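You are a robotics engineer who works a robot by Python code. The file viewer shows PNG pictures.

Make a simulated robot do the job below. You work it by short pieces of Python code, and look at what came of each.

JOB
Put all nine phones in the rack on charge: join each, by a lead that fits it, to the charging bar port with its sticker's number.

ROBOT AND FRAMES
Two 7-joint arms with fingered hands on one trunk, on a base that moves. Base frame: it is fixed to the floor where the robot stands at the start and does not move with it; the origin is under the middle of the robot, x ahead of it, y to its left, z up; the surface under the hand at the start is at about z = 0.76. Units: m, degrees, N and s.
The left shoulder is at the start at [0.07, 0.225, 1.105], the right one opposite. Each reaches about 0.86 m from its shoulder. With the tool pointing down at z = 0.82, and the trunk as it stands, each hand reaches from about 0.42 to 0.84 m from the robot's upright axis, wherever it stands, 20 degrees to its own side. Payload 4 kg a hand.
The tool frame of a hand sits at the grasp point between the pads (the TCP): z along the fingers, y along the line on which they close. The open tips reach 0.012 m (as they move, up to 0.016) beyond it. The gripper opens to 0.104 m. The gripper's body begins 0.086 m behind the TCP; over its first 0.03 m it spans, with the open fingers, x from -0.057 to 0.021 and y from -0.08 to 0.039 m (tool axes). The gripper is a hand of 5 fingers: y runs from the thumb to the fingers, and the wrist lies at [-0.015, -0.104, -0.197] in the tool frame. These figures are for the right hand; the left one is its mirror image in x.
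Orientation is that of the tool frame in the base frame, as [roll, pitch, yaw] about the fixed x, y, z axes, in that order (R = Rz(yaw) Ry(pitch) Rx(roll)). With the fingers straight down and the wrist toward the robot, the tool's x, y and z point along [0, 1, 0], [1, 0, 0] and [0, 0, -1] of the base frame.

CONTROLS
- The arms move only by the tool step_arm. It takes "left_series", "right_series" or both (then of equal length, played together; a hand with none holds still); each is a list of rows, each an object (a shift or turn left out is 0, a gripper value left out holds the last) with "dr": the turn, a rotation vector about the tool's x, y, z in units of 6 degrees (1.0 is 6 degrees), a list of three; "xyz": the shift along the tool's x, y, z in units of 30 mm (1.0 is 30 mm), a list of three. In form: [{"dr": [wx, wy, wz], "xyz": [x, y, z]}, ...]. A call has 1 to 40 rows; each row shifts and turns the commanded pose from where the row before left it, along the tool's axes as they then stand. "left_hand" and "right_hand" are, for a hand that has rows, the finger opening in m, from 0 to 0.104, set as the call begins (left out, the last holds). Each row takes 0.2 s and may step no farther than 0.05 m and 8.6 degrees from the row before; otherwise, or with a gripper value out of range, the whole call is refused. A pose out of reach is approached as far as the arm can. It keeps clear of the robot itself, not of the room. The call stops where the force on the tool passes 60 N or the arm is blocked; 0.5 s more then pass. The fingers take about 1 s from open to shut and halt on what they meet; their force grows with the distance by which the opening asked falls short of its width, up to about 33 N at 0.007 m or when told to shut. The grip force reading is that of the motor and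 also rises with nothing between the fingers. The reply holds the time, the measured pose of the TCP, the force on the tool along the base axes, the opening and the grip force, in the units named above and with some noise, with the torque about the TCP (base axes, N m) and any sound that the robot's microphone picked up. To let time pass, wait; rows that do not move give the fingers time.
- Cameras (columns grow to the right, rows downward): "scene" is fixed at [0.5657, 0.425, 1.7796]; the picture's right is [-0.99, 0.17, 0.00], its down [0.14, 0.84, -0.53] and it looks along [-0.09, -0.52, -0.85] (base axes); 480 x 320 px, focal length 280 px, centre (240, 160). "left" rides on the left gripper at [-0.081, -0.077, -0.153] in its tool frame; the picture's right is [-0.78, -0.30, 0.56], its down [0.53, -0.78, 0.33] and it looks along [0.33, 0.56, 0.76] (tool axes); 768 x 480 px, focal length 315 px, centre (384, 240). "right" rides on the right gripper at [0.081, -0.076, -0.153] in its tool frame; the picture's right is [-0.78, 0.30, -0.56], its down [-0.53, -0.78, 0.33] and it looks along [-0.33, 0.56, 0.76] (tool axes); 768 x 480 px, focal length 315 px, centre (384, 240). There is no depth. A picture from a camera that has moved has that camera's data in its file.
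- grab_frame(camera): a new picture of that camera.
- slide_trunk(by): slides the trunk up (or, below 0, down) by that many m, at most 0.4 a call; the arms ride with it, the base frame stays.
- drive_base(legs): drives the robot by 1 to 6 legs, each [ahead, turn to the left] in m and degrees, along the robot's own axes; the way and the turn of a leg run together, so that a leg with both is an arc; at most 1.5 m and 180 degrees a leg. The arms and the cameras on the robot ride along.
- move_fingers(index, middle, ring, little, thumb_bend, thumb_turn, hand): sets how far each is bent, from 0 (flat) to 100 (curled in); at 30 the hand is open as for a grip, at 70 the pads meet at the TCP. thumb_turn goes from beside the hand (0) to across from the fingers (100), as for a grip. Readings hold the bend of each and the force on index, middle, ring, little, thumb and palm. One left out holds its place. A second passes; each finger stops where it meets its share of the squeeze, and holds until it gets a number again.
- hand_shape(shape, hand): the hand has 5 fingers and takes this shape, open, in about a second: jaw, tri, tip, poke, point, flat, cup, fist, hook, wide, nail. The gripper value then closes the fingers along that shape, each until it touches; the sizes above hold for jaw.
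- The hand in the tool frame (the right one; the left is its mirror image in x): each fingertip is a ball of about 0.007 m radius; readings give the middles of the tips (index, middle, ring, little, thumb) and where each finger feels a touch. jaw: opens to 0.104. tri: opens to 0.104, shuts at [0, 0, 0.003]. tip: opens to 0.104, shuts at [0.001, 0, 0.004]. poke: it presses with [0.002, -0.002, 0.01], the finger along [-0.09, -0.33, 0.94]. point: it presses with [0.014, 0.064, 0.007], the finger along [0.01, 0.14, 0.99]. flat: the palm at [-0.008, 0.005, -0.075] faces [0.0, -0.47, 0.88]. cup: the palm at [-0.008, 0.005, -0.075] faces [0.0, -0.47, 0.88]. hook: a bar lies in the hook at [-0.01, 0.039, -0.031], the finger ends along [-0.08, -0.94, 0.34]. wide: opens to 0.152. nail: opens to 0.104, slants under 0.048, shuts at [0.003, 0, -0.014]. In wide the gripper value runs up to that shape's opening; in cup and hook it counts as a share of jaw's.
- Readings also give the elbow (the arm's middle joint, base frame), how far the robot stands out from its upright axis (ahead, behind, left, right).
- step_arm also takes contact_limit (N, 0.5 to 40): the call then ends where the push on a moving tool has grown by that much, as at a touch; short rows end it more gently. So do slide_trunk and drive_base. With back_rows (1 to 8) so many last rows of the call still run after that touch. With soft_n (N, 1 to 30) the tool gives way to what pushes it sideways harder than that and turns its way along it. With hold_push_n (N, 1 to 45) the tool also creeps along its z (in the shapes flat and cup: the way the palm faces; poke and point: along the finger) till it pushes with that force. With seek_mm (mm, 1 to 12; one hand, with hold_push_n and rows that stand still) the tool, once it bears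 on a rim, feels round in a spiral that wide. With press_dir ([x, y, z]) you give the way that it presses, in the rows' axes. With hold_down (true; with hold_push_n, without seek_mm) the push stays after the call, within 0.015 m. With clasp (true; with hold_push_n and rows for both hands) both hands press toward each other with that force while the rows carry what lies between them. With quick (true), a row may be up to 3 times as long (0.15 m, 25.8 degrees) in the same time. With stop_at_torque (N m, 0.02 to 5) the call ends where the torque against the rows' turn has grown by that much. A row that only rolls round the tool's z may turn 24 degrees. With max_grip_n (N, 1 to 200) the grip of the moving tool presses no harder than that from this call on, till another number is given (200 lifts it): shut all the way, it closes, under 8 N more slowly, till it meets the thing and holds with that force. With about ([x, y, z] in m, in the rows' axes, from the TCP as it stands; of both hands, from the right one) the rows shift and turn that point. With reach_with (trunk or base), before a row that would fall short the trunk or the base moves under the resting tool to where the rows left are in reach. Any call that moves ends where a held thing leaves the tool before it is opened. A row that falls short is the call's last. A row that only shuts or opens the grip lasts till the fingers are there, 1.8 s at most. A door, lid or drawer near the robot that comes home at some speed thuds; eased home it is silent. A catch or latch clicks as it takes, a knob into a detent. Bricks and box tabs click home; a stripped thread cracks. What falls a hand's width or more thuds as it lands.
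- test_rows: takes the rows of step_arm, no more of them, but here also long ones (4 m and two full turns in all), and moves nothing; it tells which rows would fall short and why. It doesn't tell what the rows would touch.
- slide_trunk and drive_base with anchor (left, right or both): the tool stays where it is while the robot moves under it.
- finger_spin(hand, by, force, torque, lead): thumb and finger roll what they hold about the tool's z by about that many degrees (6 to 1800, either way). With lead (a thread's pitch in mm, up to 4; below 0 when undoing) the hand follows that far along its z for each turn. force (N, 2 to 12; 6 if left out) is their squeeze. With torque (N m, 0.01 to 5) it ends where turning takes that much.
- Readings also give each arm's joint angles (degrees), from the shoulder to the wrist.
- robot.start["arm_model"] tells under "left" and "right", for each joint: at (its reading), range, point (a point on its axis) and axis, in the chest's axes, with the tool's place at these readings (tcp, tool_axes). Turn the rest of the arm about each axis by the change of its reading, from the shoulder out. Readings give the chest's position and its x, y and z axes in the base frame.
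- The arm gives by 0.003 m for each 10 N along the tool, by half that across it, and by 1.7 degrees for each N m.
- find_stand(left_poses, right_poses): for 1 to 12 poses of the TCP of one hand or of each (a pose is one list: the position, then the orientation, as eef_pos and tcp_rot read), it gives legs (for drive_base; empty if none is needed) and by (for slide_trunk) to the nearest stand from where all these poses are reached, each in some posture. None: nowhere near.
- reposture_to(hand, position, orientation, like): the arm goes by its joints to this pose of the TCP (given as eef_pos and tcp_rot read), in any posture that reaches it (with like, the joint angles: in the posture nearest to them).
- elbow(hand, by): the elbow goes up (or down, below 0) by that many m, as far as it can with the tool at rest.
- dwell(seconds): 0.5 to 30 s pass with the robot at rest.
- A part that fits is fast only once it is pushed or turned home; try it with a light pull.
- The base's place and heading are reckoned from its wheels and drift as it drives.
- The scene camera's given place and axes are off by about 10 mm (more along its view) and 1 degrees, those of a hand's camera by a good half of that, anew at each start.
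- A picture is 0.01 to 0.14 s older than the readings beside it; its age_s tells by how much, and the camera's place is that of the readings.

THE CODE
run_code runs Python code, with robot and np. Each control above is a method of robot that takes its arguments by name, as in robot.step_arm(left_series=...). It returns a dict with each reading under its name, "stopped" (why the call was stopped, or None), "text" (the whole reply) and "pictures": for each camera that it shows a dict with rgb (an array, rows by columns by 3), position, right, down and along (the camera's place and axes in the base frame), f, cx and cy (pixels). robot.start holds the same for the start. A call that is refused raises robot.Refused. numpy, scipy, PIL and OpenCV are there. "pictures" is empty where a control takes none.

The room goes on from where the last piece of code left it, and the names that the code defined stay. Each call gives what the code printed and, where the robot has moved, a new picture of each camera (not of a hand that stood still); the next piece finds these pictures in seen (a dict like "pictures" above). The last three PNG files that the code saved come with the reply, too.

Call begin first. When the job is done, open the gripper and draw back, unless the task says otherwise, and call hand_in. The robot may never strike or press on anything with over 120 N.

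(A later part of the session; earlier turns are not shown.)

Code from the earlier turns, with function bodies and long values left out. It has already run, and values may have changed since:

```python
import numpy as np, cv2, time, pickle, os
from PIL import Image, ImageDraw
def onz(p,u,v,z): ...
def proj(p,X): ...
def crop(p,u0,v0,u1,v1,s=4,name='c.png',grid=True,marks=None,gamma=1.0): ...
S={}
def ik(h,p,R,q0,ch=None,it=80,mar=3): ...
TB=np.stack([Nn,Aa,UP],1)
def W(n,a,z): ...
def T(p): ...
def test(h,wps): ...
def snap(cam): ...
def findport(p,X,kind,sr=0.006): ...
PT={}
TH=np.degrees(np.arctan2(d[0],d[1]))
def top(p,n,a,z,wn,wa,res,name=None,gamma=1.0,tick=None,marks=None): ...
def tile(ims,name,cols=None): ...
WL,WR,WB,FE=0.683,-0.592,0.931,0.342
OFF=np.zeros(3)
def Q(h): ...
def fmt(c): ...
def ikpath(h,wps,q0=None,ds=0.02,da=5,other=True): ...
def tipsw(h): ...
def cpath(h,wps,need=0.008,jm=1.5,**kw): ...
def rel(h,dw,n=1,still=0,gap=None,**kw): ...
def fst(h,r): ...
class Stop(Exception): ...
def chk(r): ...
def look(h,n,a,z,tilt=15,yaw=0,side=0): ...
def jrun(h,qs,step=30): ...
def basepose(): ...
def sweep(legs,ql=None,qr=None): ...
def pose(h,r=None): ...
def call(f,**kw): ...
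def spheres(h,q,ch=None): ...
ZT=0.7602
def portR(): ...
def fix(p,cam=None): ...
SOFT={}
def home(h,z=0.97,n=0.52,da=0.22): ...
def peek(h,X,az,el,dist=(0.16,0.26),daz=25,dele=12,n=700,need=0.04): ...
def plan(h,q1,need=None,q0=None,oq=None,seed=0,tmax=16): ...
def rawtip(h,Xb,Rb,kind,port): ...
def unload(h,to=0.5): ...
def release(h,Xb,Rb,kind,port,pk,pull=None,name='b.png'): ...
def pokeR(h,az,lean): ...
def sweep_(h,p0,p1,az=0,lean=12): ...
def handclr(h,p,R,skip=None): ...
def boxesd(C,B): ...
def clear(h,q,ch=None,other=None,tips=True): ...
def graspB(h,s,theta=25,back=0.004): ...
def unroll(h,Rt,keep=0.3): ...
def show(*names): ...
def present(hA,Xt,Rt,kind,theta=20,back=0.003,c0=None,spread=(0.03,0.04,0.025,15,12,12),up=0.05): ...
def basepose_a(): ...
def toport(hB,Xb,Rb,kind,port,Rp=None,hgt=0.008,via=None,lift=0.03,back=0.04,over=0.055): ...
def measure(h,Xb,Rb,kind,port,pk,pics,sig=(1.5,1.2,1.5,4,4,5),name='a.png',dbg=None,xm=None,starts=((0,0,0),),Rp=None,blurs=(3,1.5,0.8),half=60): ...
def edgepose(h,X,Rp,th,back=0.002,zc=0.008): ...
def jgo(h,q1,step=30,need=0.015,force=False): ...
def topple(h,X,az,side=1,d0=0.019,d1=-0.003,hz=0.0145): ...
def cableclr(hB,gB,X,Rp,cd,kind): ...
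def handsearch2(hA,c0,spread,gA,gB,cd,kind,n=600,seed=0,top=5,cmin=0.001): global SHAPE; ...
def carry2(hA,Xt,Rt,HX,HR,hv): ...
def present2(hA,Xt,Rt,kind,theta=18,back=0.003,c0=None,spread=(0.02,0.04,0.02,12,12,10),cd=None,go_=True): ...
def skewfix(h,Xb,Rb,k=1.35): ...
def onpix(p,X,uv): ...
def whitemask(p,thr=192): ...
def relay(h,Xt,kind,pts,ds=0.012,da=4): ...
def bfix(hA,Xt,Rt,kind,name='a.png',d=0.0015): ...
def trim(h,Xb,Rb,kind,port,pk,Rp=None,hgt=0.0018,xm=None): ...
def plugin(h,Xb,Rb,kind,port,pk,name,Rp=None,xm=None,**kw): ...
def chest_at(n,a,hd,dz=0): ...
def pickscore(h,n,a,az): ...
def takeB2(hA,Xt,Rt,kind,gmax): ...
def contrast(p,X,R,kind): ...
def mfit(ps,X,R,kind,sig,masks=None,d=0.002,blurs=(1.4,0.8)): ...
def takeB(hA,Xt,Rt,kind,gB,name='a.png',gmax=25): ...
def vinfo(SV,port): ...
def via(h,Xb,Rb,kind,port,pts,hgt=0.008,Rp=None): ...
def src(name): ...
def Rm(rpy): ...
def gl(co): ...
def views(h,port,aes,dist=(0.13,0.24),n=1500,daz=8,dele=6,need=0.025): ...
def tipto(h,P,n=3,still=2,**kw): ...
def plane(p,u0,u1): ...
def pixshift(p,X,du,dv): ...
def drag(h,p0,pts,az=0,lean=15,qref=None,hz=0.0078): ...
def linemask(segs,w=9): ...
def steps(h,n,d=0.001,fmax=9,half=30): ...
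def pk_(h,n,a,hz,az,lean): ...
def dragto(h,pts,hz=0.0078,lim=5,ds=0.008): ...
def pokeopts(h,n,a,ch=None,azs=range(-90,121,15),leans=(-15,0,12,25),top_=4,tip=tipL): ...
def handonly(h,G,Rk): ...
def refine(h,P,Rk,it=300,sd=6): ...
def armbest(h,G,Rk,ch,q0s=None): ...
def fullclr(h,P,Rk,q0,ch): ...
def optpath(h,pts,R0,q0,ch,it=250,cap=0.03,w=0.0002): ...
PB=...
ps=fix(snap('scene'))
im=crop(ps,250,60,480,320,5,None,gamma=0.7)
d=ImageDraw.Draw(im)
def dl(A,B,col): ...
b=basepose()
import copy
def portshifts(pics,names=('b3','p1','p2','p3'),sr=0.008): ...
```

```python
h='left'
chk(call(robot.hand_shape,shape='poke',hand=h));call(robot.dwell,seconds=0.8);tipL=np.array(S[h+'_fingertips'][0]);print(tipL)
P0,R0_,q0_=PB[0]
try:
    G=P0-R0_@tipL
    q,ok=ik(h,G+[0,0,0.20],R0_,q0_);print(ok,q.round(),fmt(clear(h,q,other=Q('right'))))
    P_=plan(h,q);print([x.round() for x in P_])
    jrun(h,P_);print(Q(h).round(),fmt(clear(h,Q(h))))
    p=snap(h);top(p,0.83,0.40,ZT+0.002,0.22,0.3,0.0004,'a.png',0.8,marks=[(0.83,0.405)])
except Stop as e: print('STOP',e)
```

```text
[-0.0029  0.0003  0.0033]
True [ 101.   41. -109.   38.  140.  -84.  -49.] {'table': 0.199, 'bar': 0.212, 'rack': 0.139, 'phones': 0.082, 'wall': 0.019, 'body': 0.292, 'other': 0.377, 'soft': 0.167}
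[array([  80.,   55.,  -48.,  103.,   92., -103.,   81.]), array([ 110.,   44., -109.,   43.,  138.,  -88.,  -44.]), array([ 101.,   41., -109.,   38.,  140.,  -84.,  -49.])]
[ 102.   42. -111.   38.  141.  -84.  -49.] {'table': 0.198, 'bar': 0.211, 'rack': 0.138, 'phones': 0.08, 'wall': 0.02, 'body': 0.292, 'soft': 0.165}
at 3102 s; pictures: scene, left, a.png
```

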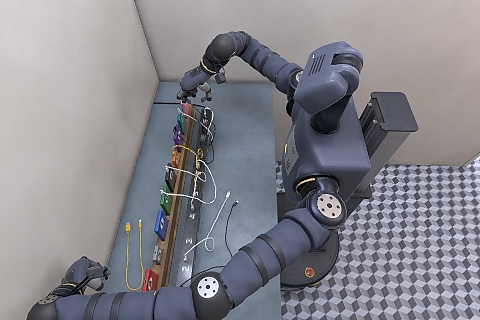

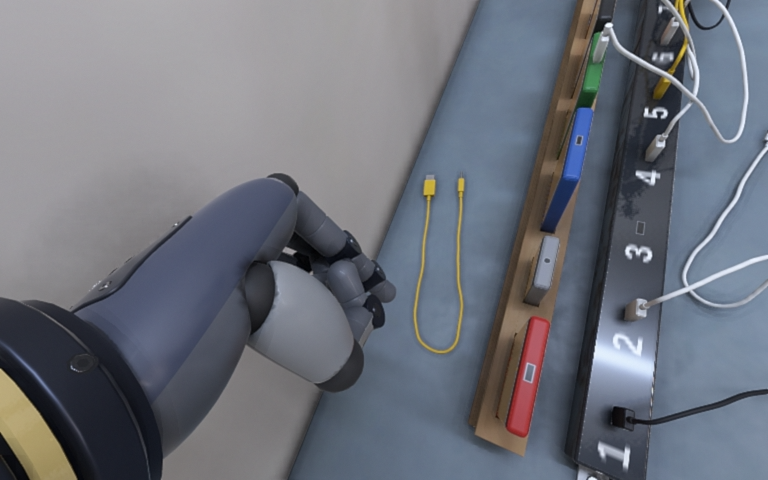

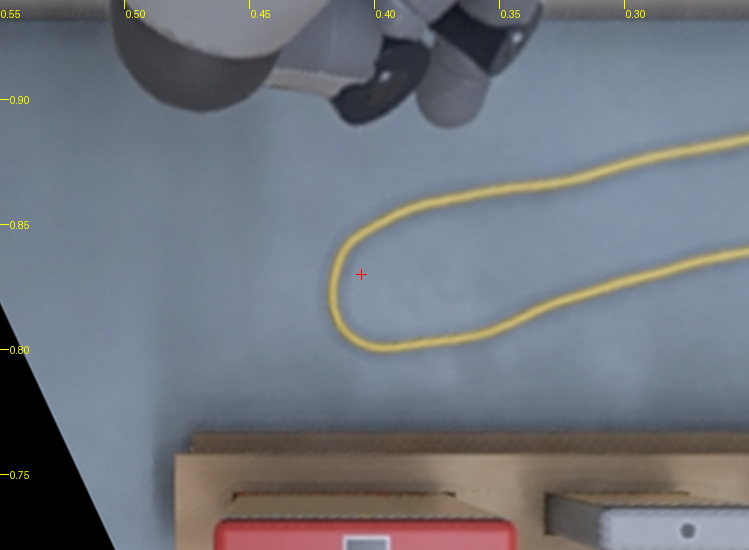

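```python
P0=W(0.829,0.399,ZT+0.008);G=P0-R0_@tipL
print([round(handonly(h,G+[0,0,k],R0_),3) for k in (0,0.03,0.06,0.1)])
try:
    wps=[(G+[0,0,0.12],R0_),(G+[0,0,0.02],R0_)];qs,m=ikpath(h,wps);print(fmt(m),qs[-1].round(),test(h,wps)[:60])
    r=cpath(h,wps,ds=0.012,still=2,contact_limit=3,need=0.005);fst(h,r);print(Q(h).round(),fmt(clear(h,Q(h))))
    if r['stopped']: raise Stop('touch')
    p=snap(h);top(p,0.83,0.40,ZT+0.002,0.14,0.16,0.0003,'a.png',0.8,marks=[T(tipsw(h)[0])[:2]])
except Stop as e: print('STOP',e)
```

```text
[np.float64(0.018), np.float64(0.02), np.float64(0.02), np.float64(0.02)]
{'table': 0.051, 'bar': 0.123, 'rack': 0.02, 'phones': 0.038, 'wall': 0.02, 'body': 0.285, 'other': 0.38, 'jm': 19.192} [  82.   38. -109.   32.  145.  -72.  -62.] every row is in reach
left fingertips at the last pose, as n
  tips [[-0.0029, 0.0003, 0.0033], [-0.0055, -0.0024, -0.0404]] touch [] ff [0.0, 0.0, 0.1, 0.1, 0.0, 0.2] grip 0.1 gap 0.0001 h [27.6 69.9] F [-0.   0.4  0.2] 
[  80.   37. -102.   30.  139.  -73.  -62.] {'table': 0.018, 'bar': 0.122, 'rack': 0.019, 'phones': 0.037, 'wall': 0.02, 'body': 0.283, 'soft': 0.114}
at 3110 s; pictures: scene, left, a.png
```

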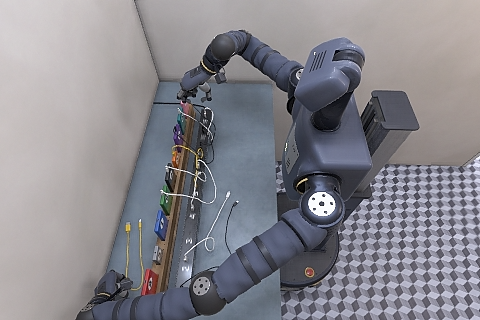

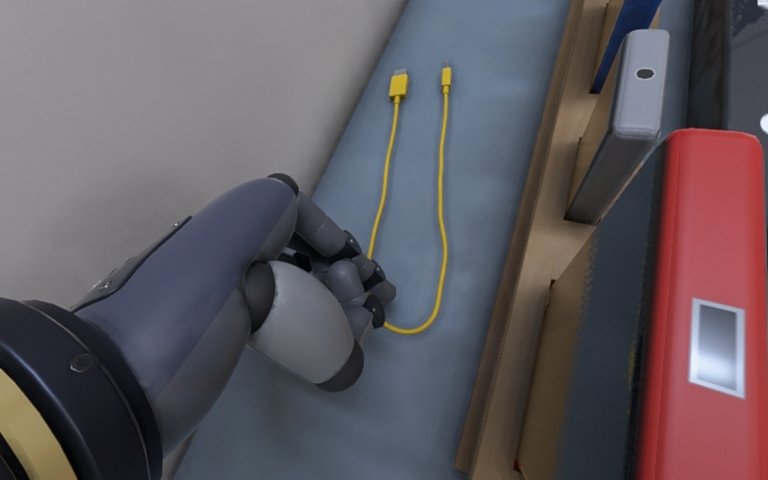

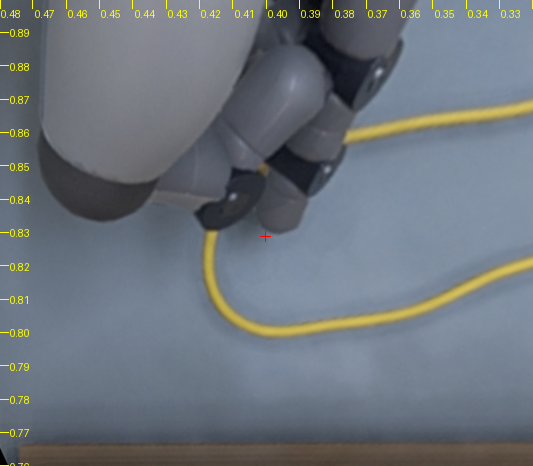

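```python
def follow(h,L,lim=4,hz=0.0078):
    tp=np.array(S[h+'_fingertips'][0]);wps=[(np.array([P[0],P[1],ZT+hz])-R_@tp,R_) for P,R_,q in L]
    qs,m=ikpath(h,wps);print('  ',fmt(m),qs[-1].round())
    if min(m['wall'],m['phones'])<0.012: raise Stop('clearance')
    r=cpath(h,wps,need=0.003,ds=0.008,da=2.5,still=1,contact_limit=lim);fst(h,r);print('  ',T(tipsw(h)[0]),Q(h).round(),fmt(clear(h,Q(h))))
    if r['stopped']: raise Stop('touch')
try:
    r=tipto(h,W(0.829,0.399,ZT+0.0078),10,1,contact_limit=2.5);fst(h,r)
    if r['stopped'] and tipsw(h)[0][2]-ZT>0.0095: raise Stop('touch')
    follow(h,PB[1:4])
except Stop as e: print('STOP',e)
```

```text
tips [[-0.0029, 0.0003, 0.0033], [-0.0055, -0.0024, -0.0404]] touch [[0.0037, 0.0018, 0.0098]] ff [1.7, 0.1, 0.1, 0.0, 0.0, 0.0] grip 0.0 gap 0.0001 h [ 7.9 50.3] F [-0.4 -0.6  2.3] 
   {'table': 0.031, 'bar': 0.119, 'rack': 0.019, 'phones': 0.017, 'wall': 0.018, 'body': 0.271, 'other': 0.373, 'jm': 10.88} [  78.   51. -103.   40.  136.  -49.  -55.]
  tips [[-0.0019, -0.0007, 0.0026], [-0.0055, -0.0024, -0.0404]] touch [] ff [0.0, 0.0, 0.1, 0.0, 0.0, 0.0] grip 0.1 gap 0.0001 h [ 7.7 50.9] F [-0.1  0.4  0.9] 
   [0.8443 0.5212 0.7679] [  78.   51. -101.   40.  135.  -50.  -55.] {'table': -0.0, 'bar': 0.132, 'rack': 0.058, 'phones': 0.024, 'wall': 0.032, 'body': 0.309, 'soft': 0.088}
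at 3118 s; pictures: scene, left
```

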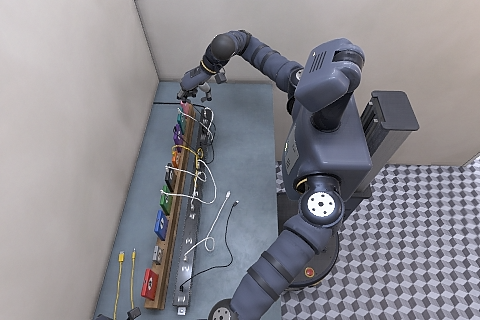

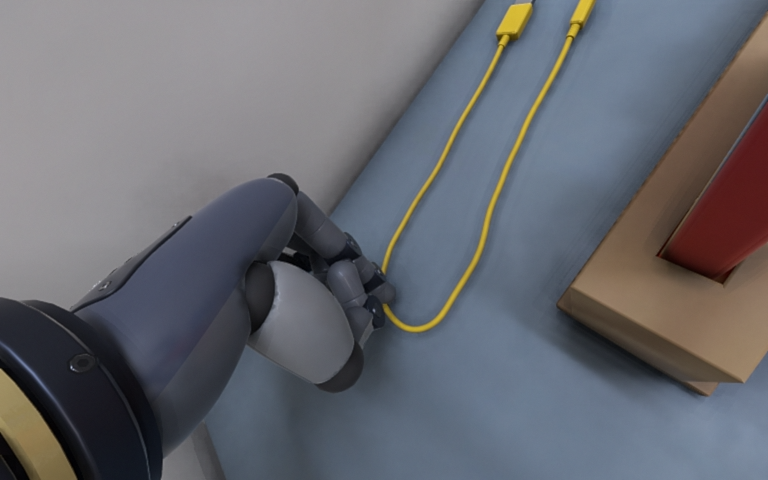

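```python
try:
    follow(h,PB[4:6])
    i0=Image.fromarray(snap(h)['rgb'])
    follow(h,PB[6:7]);i0.save('a.png')
except Stop as e: print('STOP',e)
```

```text
{'table': 0.037, 'bar': 0.097, 'rack': 0.062, 'phones': 0.022, 'wall': 0.031, 'body': 0.316, 'other': 0.413, 'jm': 32.31} [  86.   68. -112.   68.  116.  -29.  -42.]
  tips [[-0.0015, 0.0002, 0.0037], [-0.0055, -0.0024, -0.0404]] touch [[-0.0057, 0.0032, 0.0114]] ff [2.9, 0.0, 0.0, 0.0, 0.0, 0.0] grip 0.0 gap 0.0001 h [ 7.3 50.1] F [ 0.5 -0.7  3.4] 
   [0.7914 0.5749 0.7675] [  83.   68. -109.   67.  115.  -30.  -43.] {'table': 0.001, 'bar': 0.098, 'rack': 0.068, 'phones': 0.059, 'wall': 0.029, 'body': 0.341, 'soft': 0.066}
   {'table': 0.037, 'bar': 0.096, 'rack': 0.064, 'phones': 0.07, 'wall': 0.03, 'body': 0.345, 'other': 0.441, 'jm': 32.339} [  88.   80. -115.   83.  100.  -26.  -28.]
  tips [[-0.0015, 0.0001, 0.0021], [-0.0055, -0.0024, -0.0404]] touch [[-0.0054, 0.0022, 0.0105]] ff [0.6, 0.0, 0.0, 0.0, 0.0, 0.1] grip 0.0 gap 0.0001 h [ 9.5 50.6] F [-0.2  0.1  0. ] 
   [0.7294 0.5795 0.7697] [  86.   80. -112.   83.  101.  -27.  -29.] {'table': 0.001, 'bar': 0.097, 'rack': 0.066, 'phones': 0.085, 'wall': 0.029, 'body': 0.35, 'soft': 0.063}
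at 3127 s; pictures: scene, left, a.png
```

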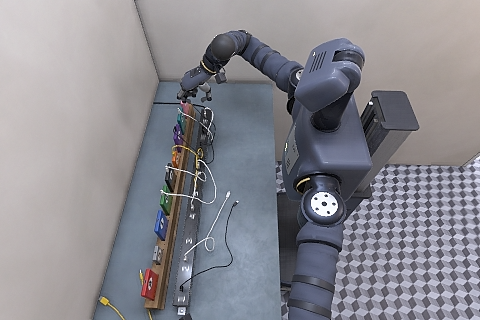

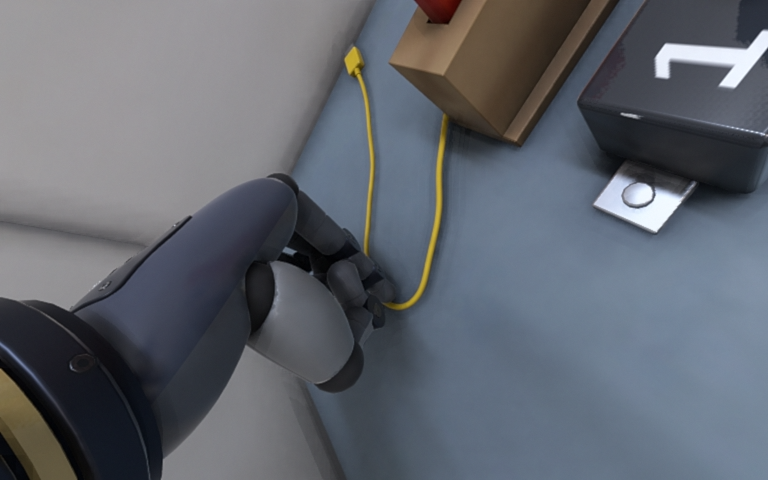

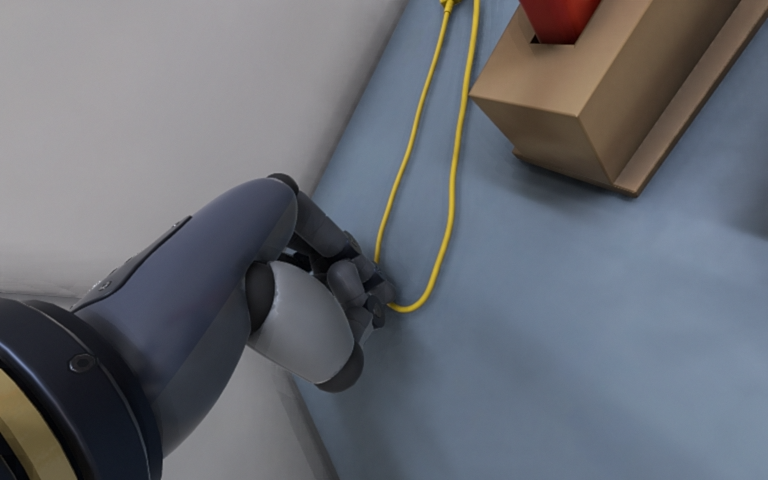

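```python
tp=np.array(S[h+'_fingertips'][0])
for L in (PB[7:8],PB[7:9]):
    wps=[(np.array([P[0],P[1],ZT+0.0078])-R_@tp,R_) for P,R_,q in L];qs,m=ikpath(h,wps);print(fmt(m),qs[-1].round())
C,r_=spheres(h,Q(h));print((WL-(C@TB-OFF)[:,1]-r_).round(3)[:9],T(C[3]),S.get('left_elbow'))
p=snap(h);top(p,0.78,0.54,ZT+0.002,0.3,0.3,0.0004,'a.png',0.8,marks=[T(tipsw(h)[0])[:2]])
```

```text
{'table': 0.036, 'bar': 0.072, 'rack': 0.062, 'phones': 0.084, 'wall': 0.021, 'body': 0.35, 'other': 0.458, 'jm': 33.394} [  87.   91. -114.   97.   90.  -25.  -22.]
{'table': 0.036, 'bar': 0.056, 'rack': 0.062, 'phones': 0.084, 'wall': 0.02, 'body': 0.314, 'other': 0.458, 'jm': 32.954} [  86.  101. -114.  108.   82.  -25.  -17.]
[0.222 0.158 0.094 0.029 0.033 0.031 0.035 0.033 0.032] [0.3467 0.5931 1.103 ] [0.4659, 0.5059, 1.103]
at 3127 s; pictures: a.png
```

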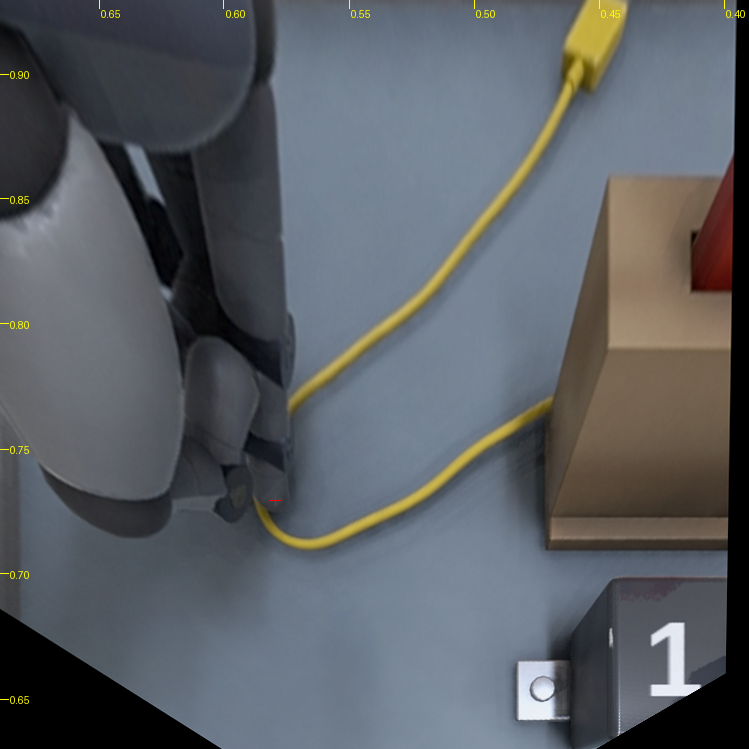

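```python
Rl=PB[6][1]
try:
    follow(h,[(W(0.665,0.562,0),Rl,None)],hz=0.0074)
    i0=Image.fromarray(snap(h)['rgb']);i0.save('a.png')
    if clear(h,Q(h))['wall']>0.022: follow(h,[(W(0.60,0.545,0),Rl,None)],hz=0.0074)
except Stop as e: print('STOP',e)
```

```text
{'table': 0.035, 'bar': 0.06, 'rack': 0.05, 'phones': 0.077, 'wall': 0.021, 'body': 0.348, 'other': 0.458, 'jm': 33.012} [  87.   90. -114.   98.   86.  -25.  -17.]
  tips [[-0.0016, -0.0003, 0.0025], [-0.0055, -0.0024, -0.0404]] touch [] ff [0.3, 0.0, 0.1, 0.1, 0.0, 0.0] grip 0.1 gap 0.0001 h [ 8.3 49.8] F [0.6 0.6 1.3] stopped in row 10 (left hand): the force on the tool changed by as much as was asked; the commanded pose now lies on the row's line, as far along as the tool got
   [0.6664 0.5638 0.7685] [  85.   90. -112.   97.   87.  -26.  -18.] {'table': 0.001, 'bar': 0.062, 'rack': 0.051, 'phones': 0.081, 'wall': 0.022, 'body': 0.351, 'soft': 0.052}
STOP touch
at 3131 s; pictures: scene, left
```

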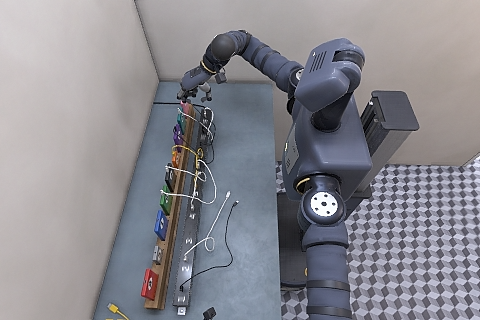

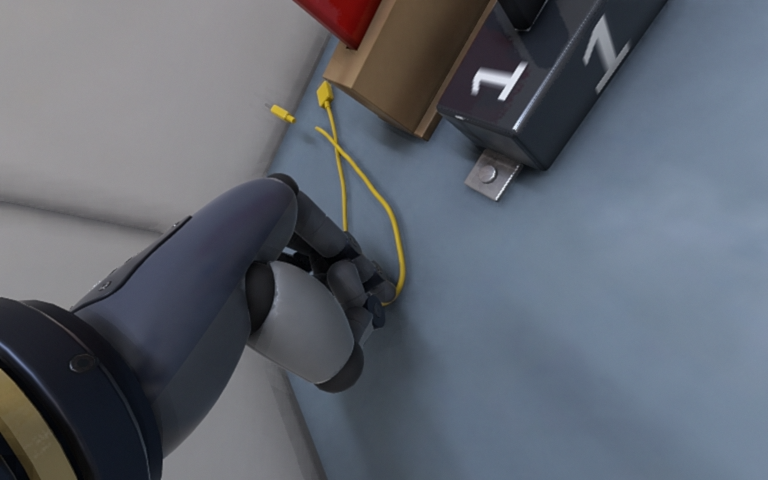

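```python
p0_=seen['left'];i0=crop(p0_,240,60,440,260,4,None,gamma=0.8)
r=call(robot.dwell,seconds=2);fst(h,r);print(r['text'][:200] if 'heard' in r['text'] else '')
p=snap(h);tile([i0,crop(p,240,60,440,260,4,None,gamma=0.8)],'a.png');Image.fromarray(p['rgb']).save('b.png')
```

```text
tips [[-0.0025, 0.0005, 0.0036], [-0.0055, -0.0024, -0.0404]] touch [[-0.005, 0.0042, 0.0108]] ff [1.7, 0.0, 0.0, 0.1, 0.0, 0.0] grip 0.0 gap 0.0001 h [ 7.1 49.8] F [-0.2  0.   0.9]
at 3137 s; pictures: scene, a.png, b.png
```

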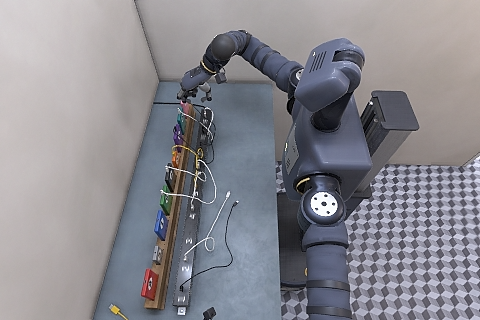

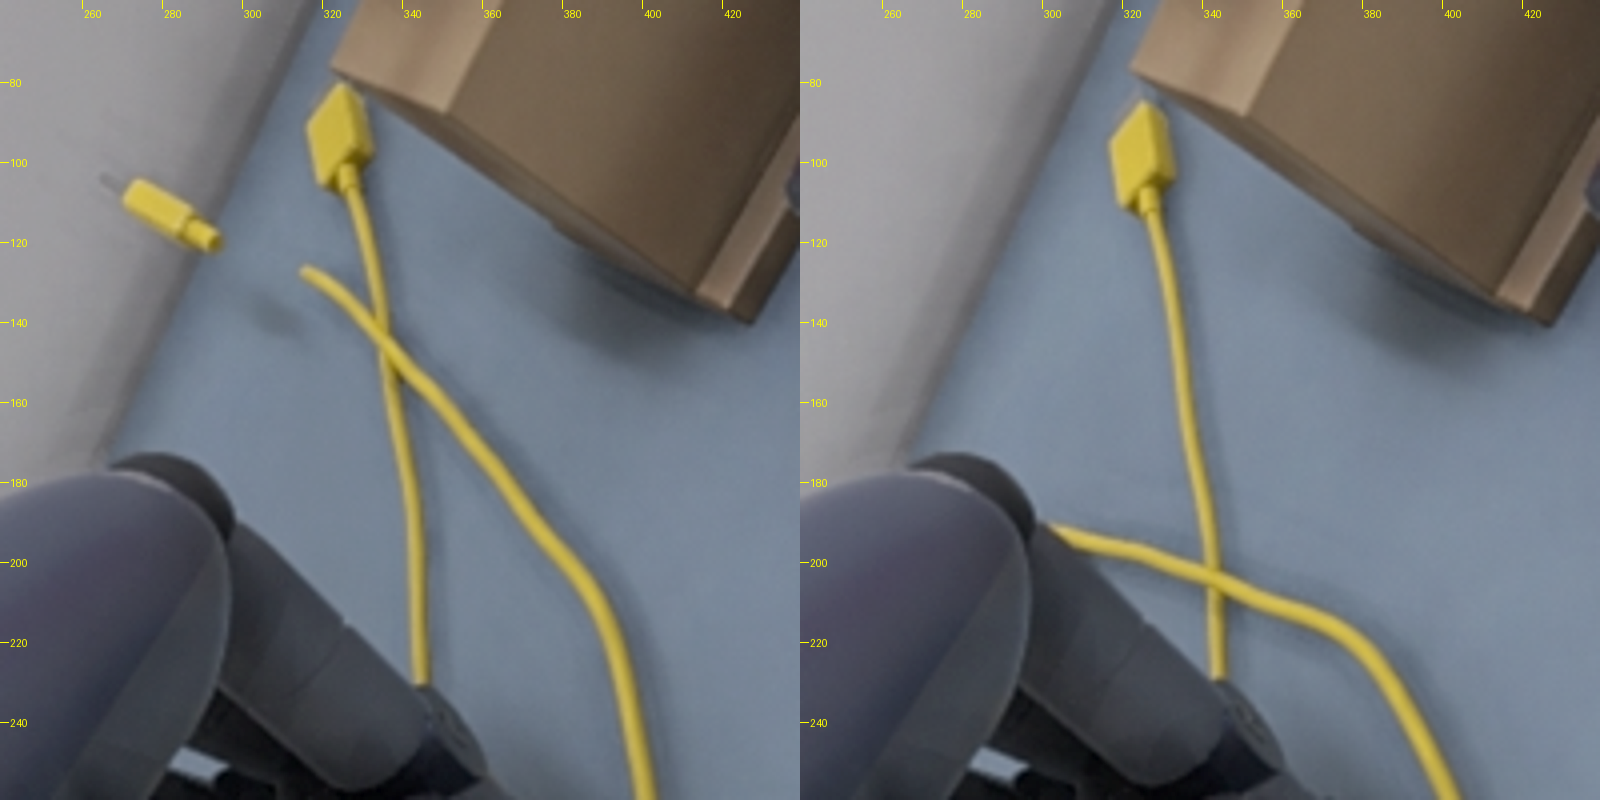

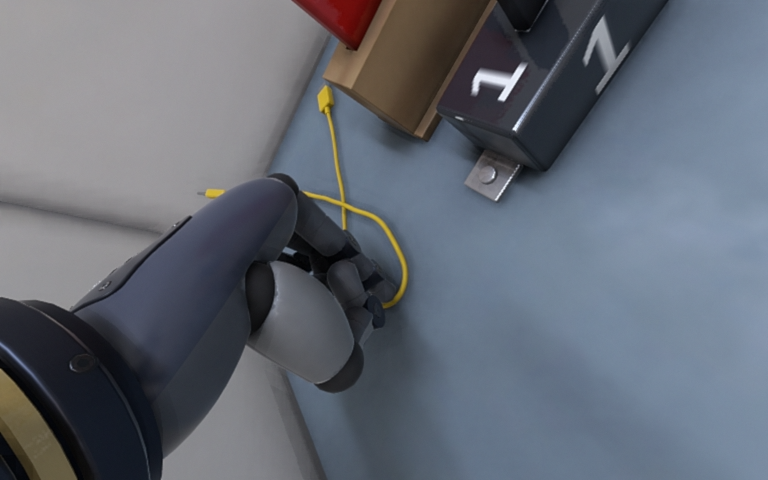

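```python
ims=[]
for k in range(4):
    r=call(robot.dwell,seconds=1);p=snap(h);ims.append(crop(p,120,60,440,320,2,None,gamma=0.8))
tile(ims,'a.png',2);fst(h,r)
```

```text
tips [[-0.0026, 0.0031, 0.0034], [-0.0055, -0.0024, -0.0404]] touch [[-0.0037, 0.0063, 0.012]] ff [2.4, 0.1, 0.0, 0.1, 0.0, 0.0] grip 0.1 gap 0.0001 h [ 7.6 50.2] F [-0.6 -0.2  1.4]
at 3144 s; pictures: scene, a.png
```

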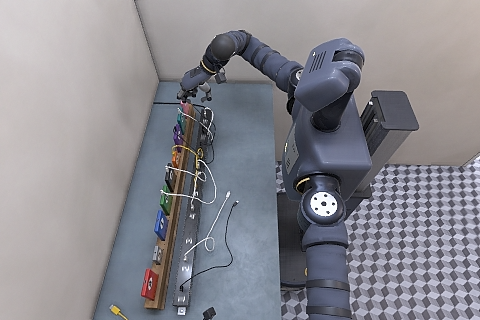

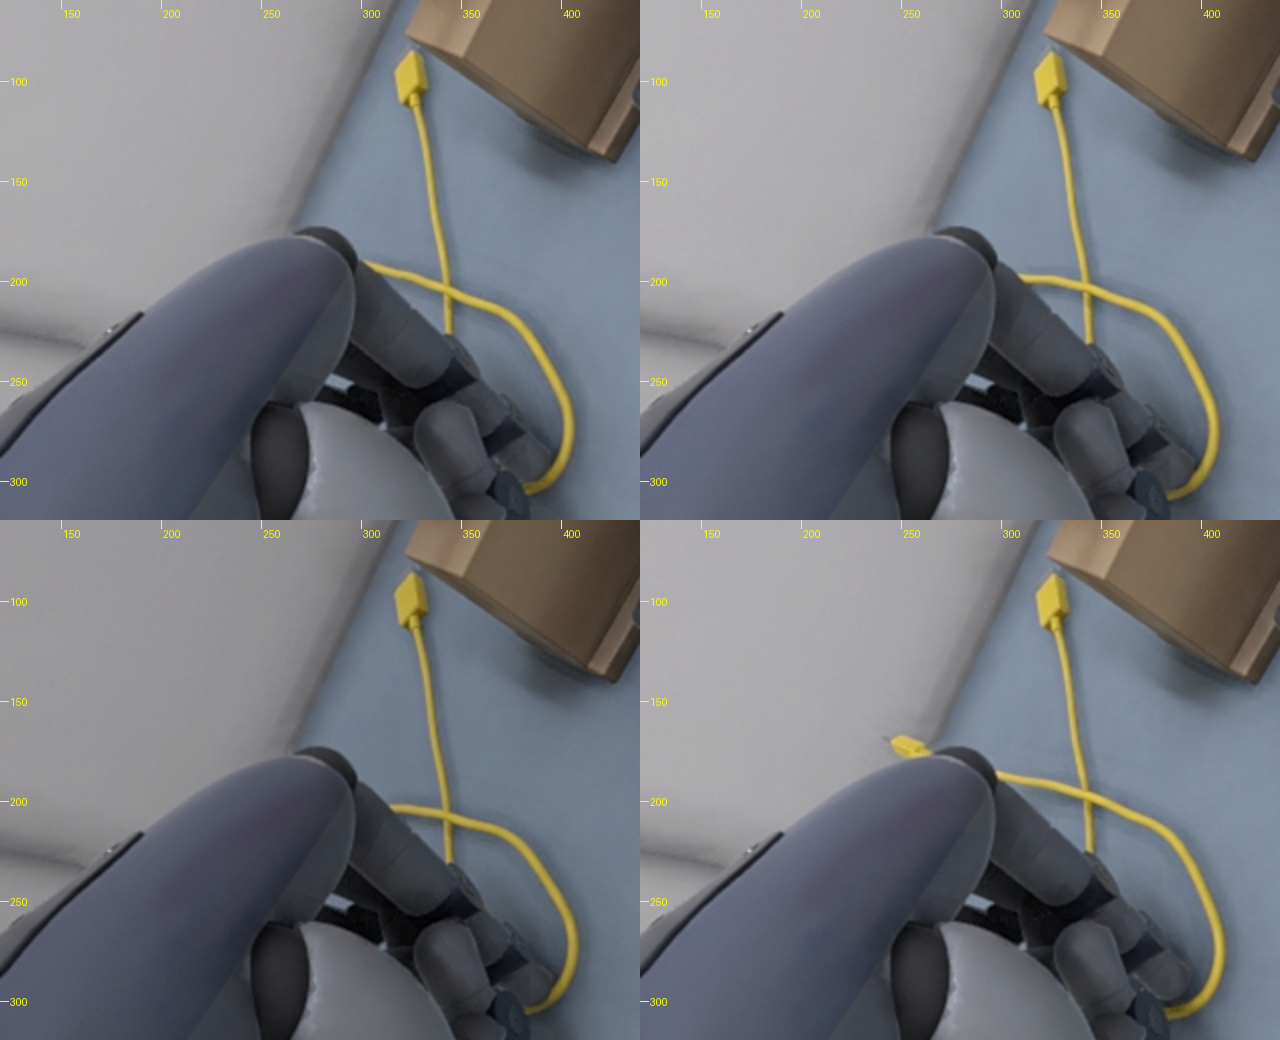

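```python
chk(rel(h,[0,0,0.015],3,0));chk(rel(h,W(-0.01,-0.01,0.07),4,1));print(fmt(clear(h,Q(h))))
ims=[]
for k in range(4):
    r=call(robot.dwell,seconds=1);p=snap(h);ims.append(crop(p,160,100,520,380,2,None,gamma=0.8))
tile(ims,'a.png',2);fst(h,r)
```

```text
{'table': 0.086, 'bar': 0.088, 'rack': 0.07, 'phones': 0.077, 'wall': 0.023, 'body': 0.338, 'soft': 0.089}
  tips [[-0.0018, 0.0, 0.0025], [-0.0055, -0.0024, -0.0404]] touch [] ff [0.1, 0.0, 0.0, 0.0, 0.0, 0.0] grip 0.1 gap 0.0001 h [ 93.1 134.6] F [-0.2  0.2 -0.3]
at 3154 s; pictures: scene, left, a.png
```

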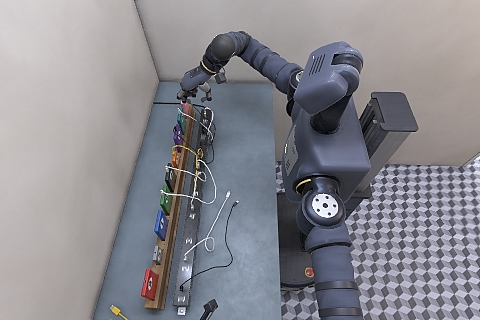

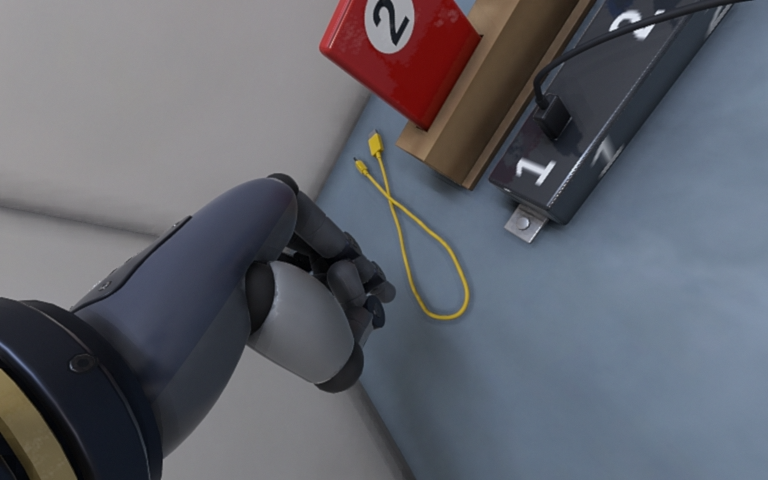

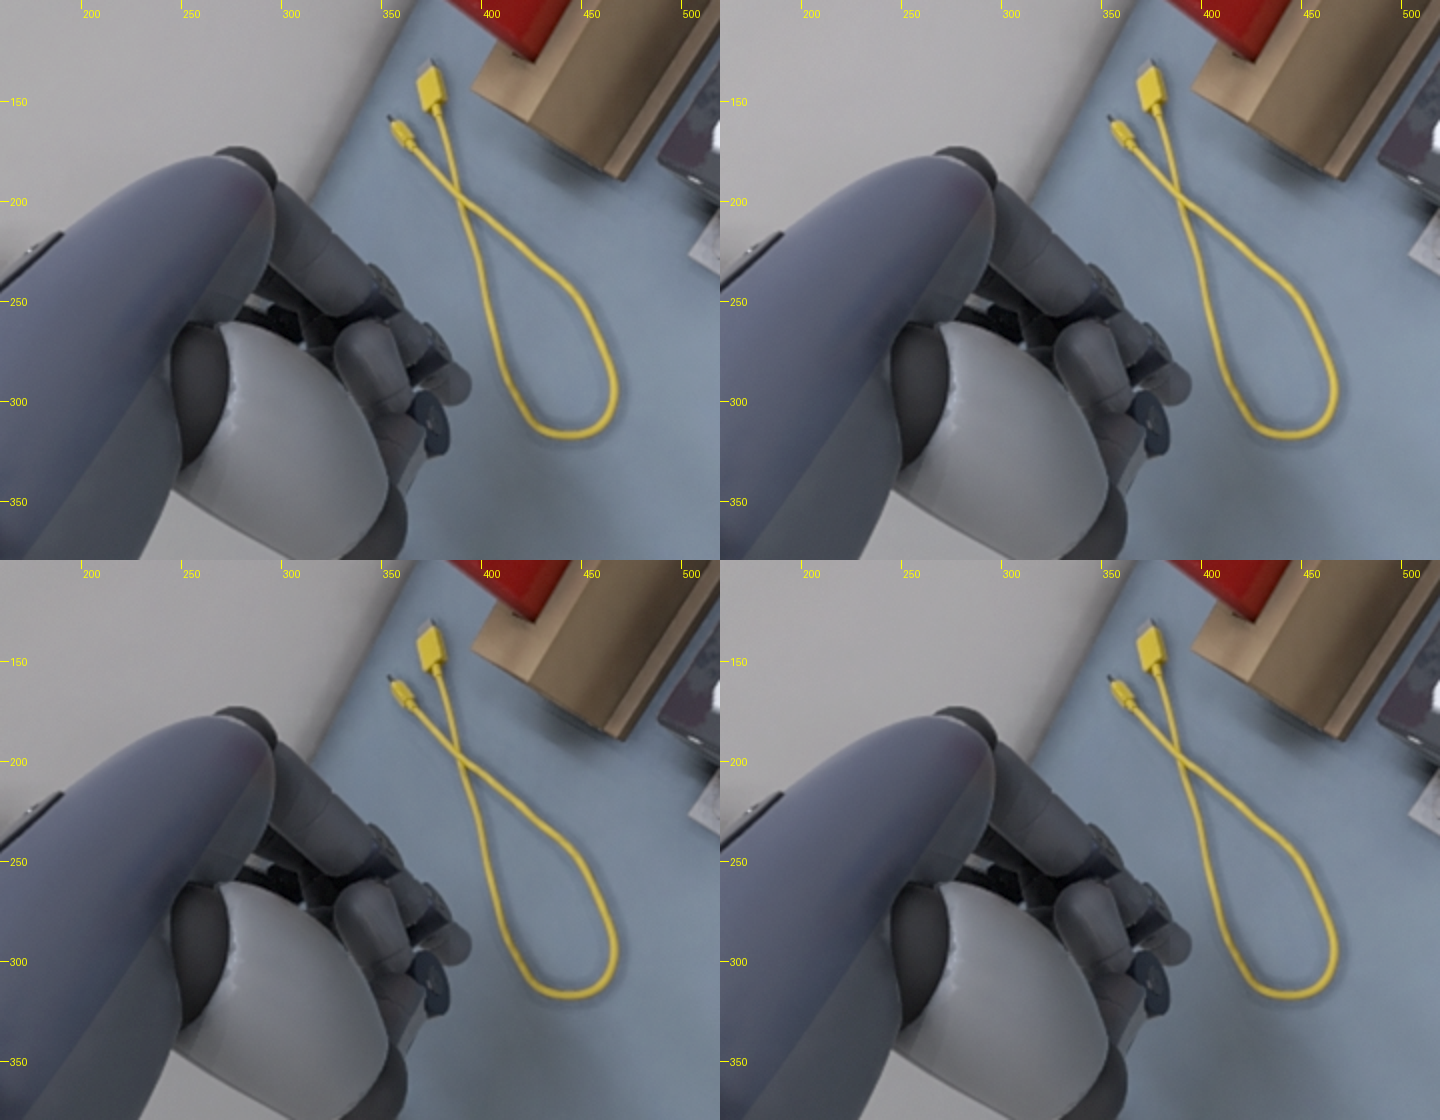

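```python
p=snap(h);top(p,0.76,0.55,ZT+0.002,0.36,0.28,0.0004,'a.png',0.8)
try:
    p0,R0=pose(h);wps=[(p0+W(0,-0.01,0.14),R0),(p0+W(0.02,-0.12,0.22),R0)];qs,m=ikpath(h,wps);print(fmt(m),qs[-1].round())
    if m['wall']<0.018: raise Stop('wall')
    chk(cpath(h,wps,ds=0.02,still=1));print(Q(h).round(),fmt(clear(h,Q(h))))
    home('left',1.10,n=0.66,da=0.2)
    print(sweep([(-0.16,0)]))
except Stop as e: print('STOP',e)
```

```text
{'table': 0.139, 'bar': 0.118, 'rack': 0.092, 'phones': 0.076, 'wall': 0.022, 'body': 0.262, 'other': 0.373, 'jm': 31.929} [108.  81. -79. 112.  89. -81.   6.]
[104.  82. -75. 113.  88. -81.   7.] {'table': 0.304, 'bar': 0.266, 'rack': 0.237, 'phones': 0.153, 'wall': 0.027, 'body': 0.262, 'soft': 0.207}
({'table': 0.286, 'bar': 0.282, 'rack': 0.263, 'phones': 0.187, 'wall': 0.096, 'body': 0.163, 'soft': 0.11, 'basewall': 0.367, 'basefront': -0.117}, array([0.04 , 0.046, 0.   ]), np.float64(0.2))
at 3162 s; pictures: scene, left, a.png
```

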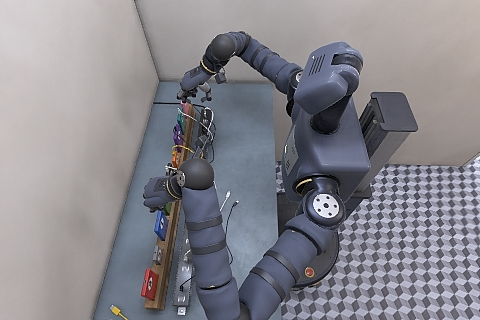

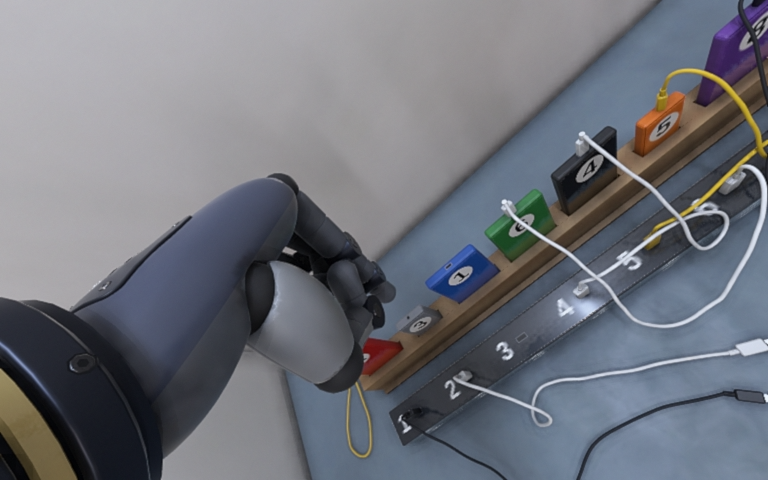

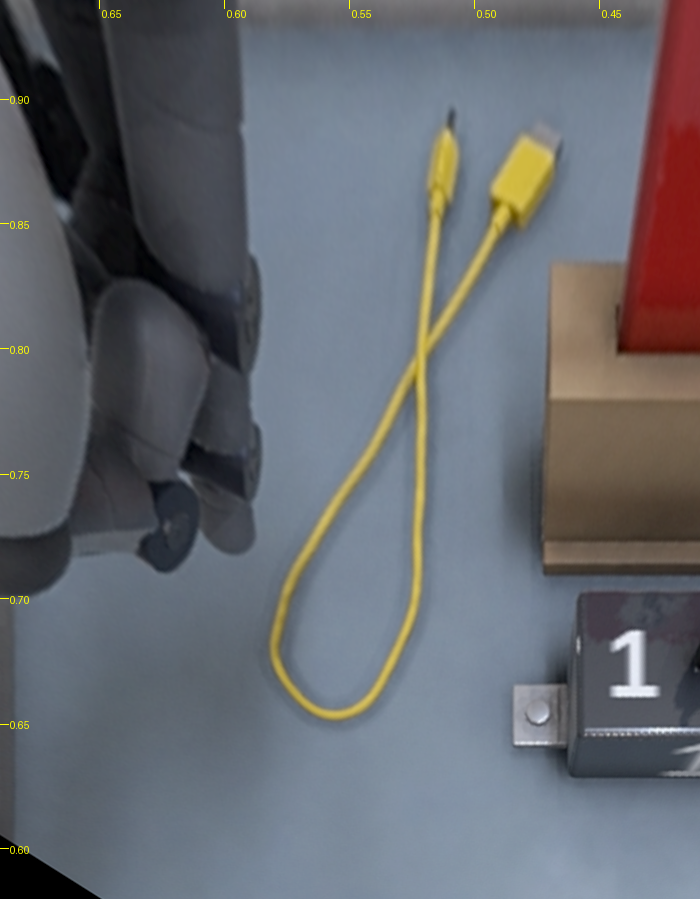

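```python
r=call(robot.drive_base,legs=[[-0.16,0]]);print(r['stopped'],basepose())
PTS=[W(n,a,ZT+0.008) for n,a in((0.672,0.555),(0.60,0.55),(0.53,0.545),(0.46,0.535),(0.405,0.51),(0.39,0.44),(0.39,0.36),(0.39,0.28),(0.395,0.20),(0.40,0.12))]
SHAPE={'left':'tip'}
try:
    for az,lean in((0,10),(-25,5),(25,10)):
        Rk=pokeR('left',az,lean);b=armbest('left',PTS[0]-Rk@tipL,Rk,None)
        print(az,b)
        if b: globals()['PC%d'%abs(az+25)]=optpath('left',PTS,Rk,b[1],None,it=120,cap=0.02)
finally: SHAPE={}
```

```text
None [0.0429 0.0444 0.1065]
0 (np.float64(0.042029429387263104), array([ 27.2203,  66.3231, -41.2854,  73.3747, 106.4773,  -8.2507, -30.3739]))
[0.672 0.555 0.768] hand 0.020 arm 0.063 [-0.12  0.59 -0.8 ] yaz -23 [ 57.  64. -69.  75.  60. -38. -12.]
[0.6   0.55  0.768] hand 0.020 arm 0.036 [-0.12  0.59 -0.8 ] yaz -23 [ 51.  76. -69.  93.  52. -36.   1.]
[0.53  0.545 0.768] hand 0.018 arm 0.026 [-0.23  0.63 -0.74] yaz -15 [ 46.  83. -70. 108.  35. -46.  24.]
[0.46  0.535 0.768] hand 0.018 arm 0.021 [-0.23  0.63 -0.74] yaz -15 [ 40.  94. -73. 121.  25. -44.  36.]
[0.405 0.51  0.768] hand 0.020 arm 0.028 [-0.14  0.51 -0.85] yaz -21 [ 40. 105. -82. 128.  11. -26.  52.]
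[0.39  0.44  0.768] hand 0.020 arm 0.028 [-0.15  0.37 -0.92] yaz -29 [ 29. 105. -71. 130.  30. -17.  38.]
[0.39  0.36  0.768] hand 0.020 arm 0.034 [-0.13  0.31 -0.94] yaz -49 [-19. 107. -23. 128.  87.  -9. -16.]
[0.39  0.28  0.768] hand 0.021 arm 0.029 [-0.19  0.29 -0.94] yaz -51 [-54. 108.  17. 132.  63. -19.  15.]
[0.395 0.2   0.768] hand 0.021 arm 0.007 [-0.19  0.29 -0.94] yaz -51 [-63. 132.  23. 135.  12. -21.  83.]
fail at [0.4    0.12   0.7682]
-25 (np.float64(-0.029030671699886337), array([ 38.6029,  54.1275, -28.6699,  45.9349, 119.8573, -51.9289, -71.7311]))
[0.672 0.555 0.768] hand 0.020 arm 0.079 [-0.35 -0.11 -0.93] yaz 29 [ 54.  58. -58.  70.  51. -57.  44.]
[0.6   0.55  0.768] hand 0.020 arm 0.044 [-0.35 -0.11 -0.93] yaz 29 [ 46.  71. -57.  89.  50. -56.  54.]
[0.53  0.545 0.768] hand 0.020 arm 0.028 [-0.4  -0.08 -0.91] yaz 30 [ 41.  81. -59. 103.  47. -58.  64.]
[0.46  0.535 0.768] hand 0.020 arm 0.029 [-0.51 -0.01 -0.86] yaz 45 [ 40.  80. -61. 115.  37. -84.  80.]
[0.405 0.51  0.768] hand 0.020 arm 0.029 [-0.56  0.04 -0.83] yaz 47 [ 37.  81. -63. 125.  34. -96.  88.]
[0.39  0.44  0.768] hand 0.020 arm 0.028 [-0.52 -0.06 -0.85] yaz 50 [  37.   75.  -63.  133.   35. -103.   99.]
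[0.39  0.36  0.768] hand 0.014 arm 0.019 [-0.44  0.16 -0.89] yaz 55 [  97.   33. -139.  130.   62. -107.  153.]
[0.39  0.28  0.768] hand 0.020 arm 0.035 [-0.5  -0.01 -0.86] yaz 53 [  96.   30. -129.  129.   69. -101.  149.]
[0.395 0.2   0.768] hand 0.021 arm 0.030 [-0.51 -0.05 -0.86] yaz 53 [  93.   18. -121.  122.   77. -103.  153.]
[0.4   0.12  0.768] hand 0.020 arm 0.028 [-0.52 -0.09 -0.85] yaz 54 [  90.    7. -115.  112.   82. -104.  154.]
25 (np.float64(0.1040652343633755), array([ 12.5434,  49.35  , -12.137 ,  86.2926,   6.5506, -34.7283,  54.2637]))
[0.672 0.555 0.768] hand 0.021 arm 0.091 [-0.38  0.06 -0.92] yaz 13 [ 44.  54. -38.  68.  49. -58.  17.]
[0.6   0.55  0.768] hand 0.021 arm 0.052 [-0.38  0.06 -0.92] yaz 13 [ 30.  67. -34.  87.  51. -56.  28.]
[0.53  0.545 0.768] hand 0.020 arm 0.028 [-0.41  0.08 -0.91] yaz 13 [ 17.  80. -33. 102.  52. -51.  39.]
[0.46  0.535 0.768] hand 0.020 arm 0.026 [-0.34  0.06 -0.94] yaz 11 [  4. 102. -41. 115.  36. -29.  72.]
[0.405 0.51  0.768] hand 0.020 arm 0.033 [-0.34  0.06 -0.94] yaz 11 [ 11. 108. -56. 126.  17. -29.  92.]
[0.39  0.44  0.768] hand 0.021 arm 0.031 [-0.35 -0.04 -0.94] yaz 6 [ 12. 107. -57. 132.  17. -25.  92.]
[0.39  0.36  0.768] hand 0.020 arm 0.028 [-0.38 -0.07 -0.92] yaz -12 [ -6. 104. -37. 131.  32. -15.  72.]
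[0.39  0.28  0.768] hand 0.019 arm 0.027 [-0.41 -0.06 -0.91] yaz -23 [-52. 100.  13. 132.  50. -19.  51.]
[0.395 0.2   0.768] hand 0.019 arm 0.007 [-0.41 -0.06 -0.91] yaz -23 [-63. 131.  17. 136.  -8. -27. 130.]
fail at [0.4    0.12   0.7682]
at 3164 s; pictures: scene, right, left
```

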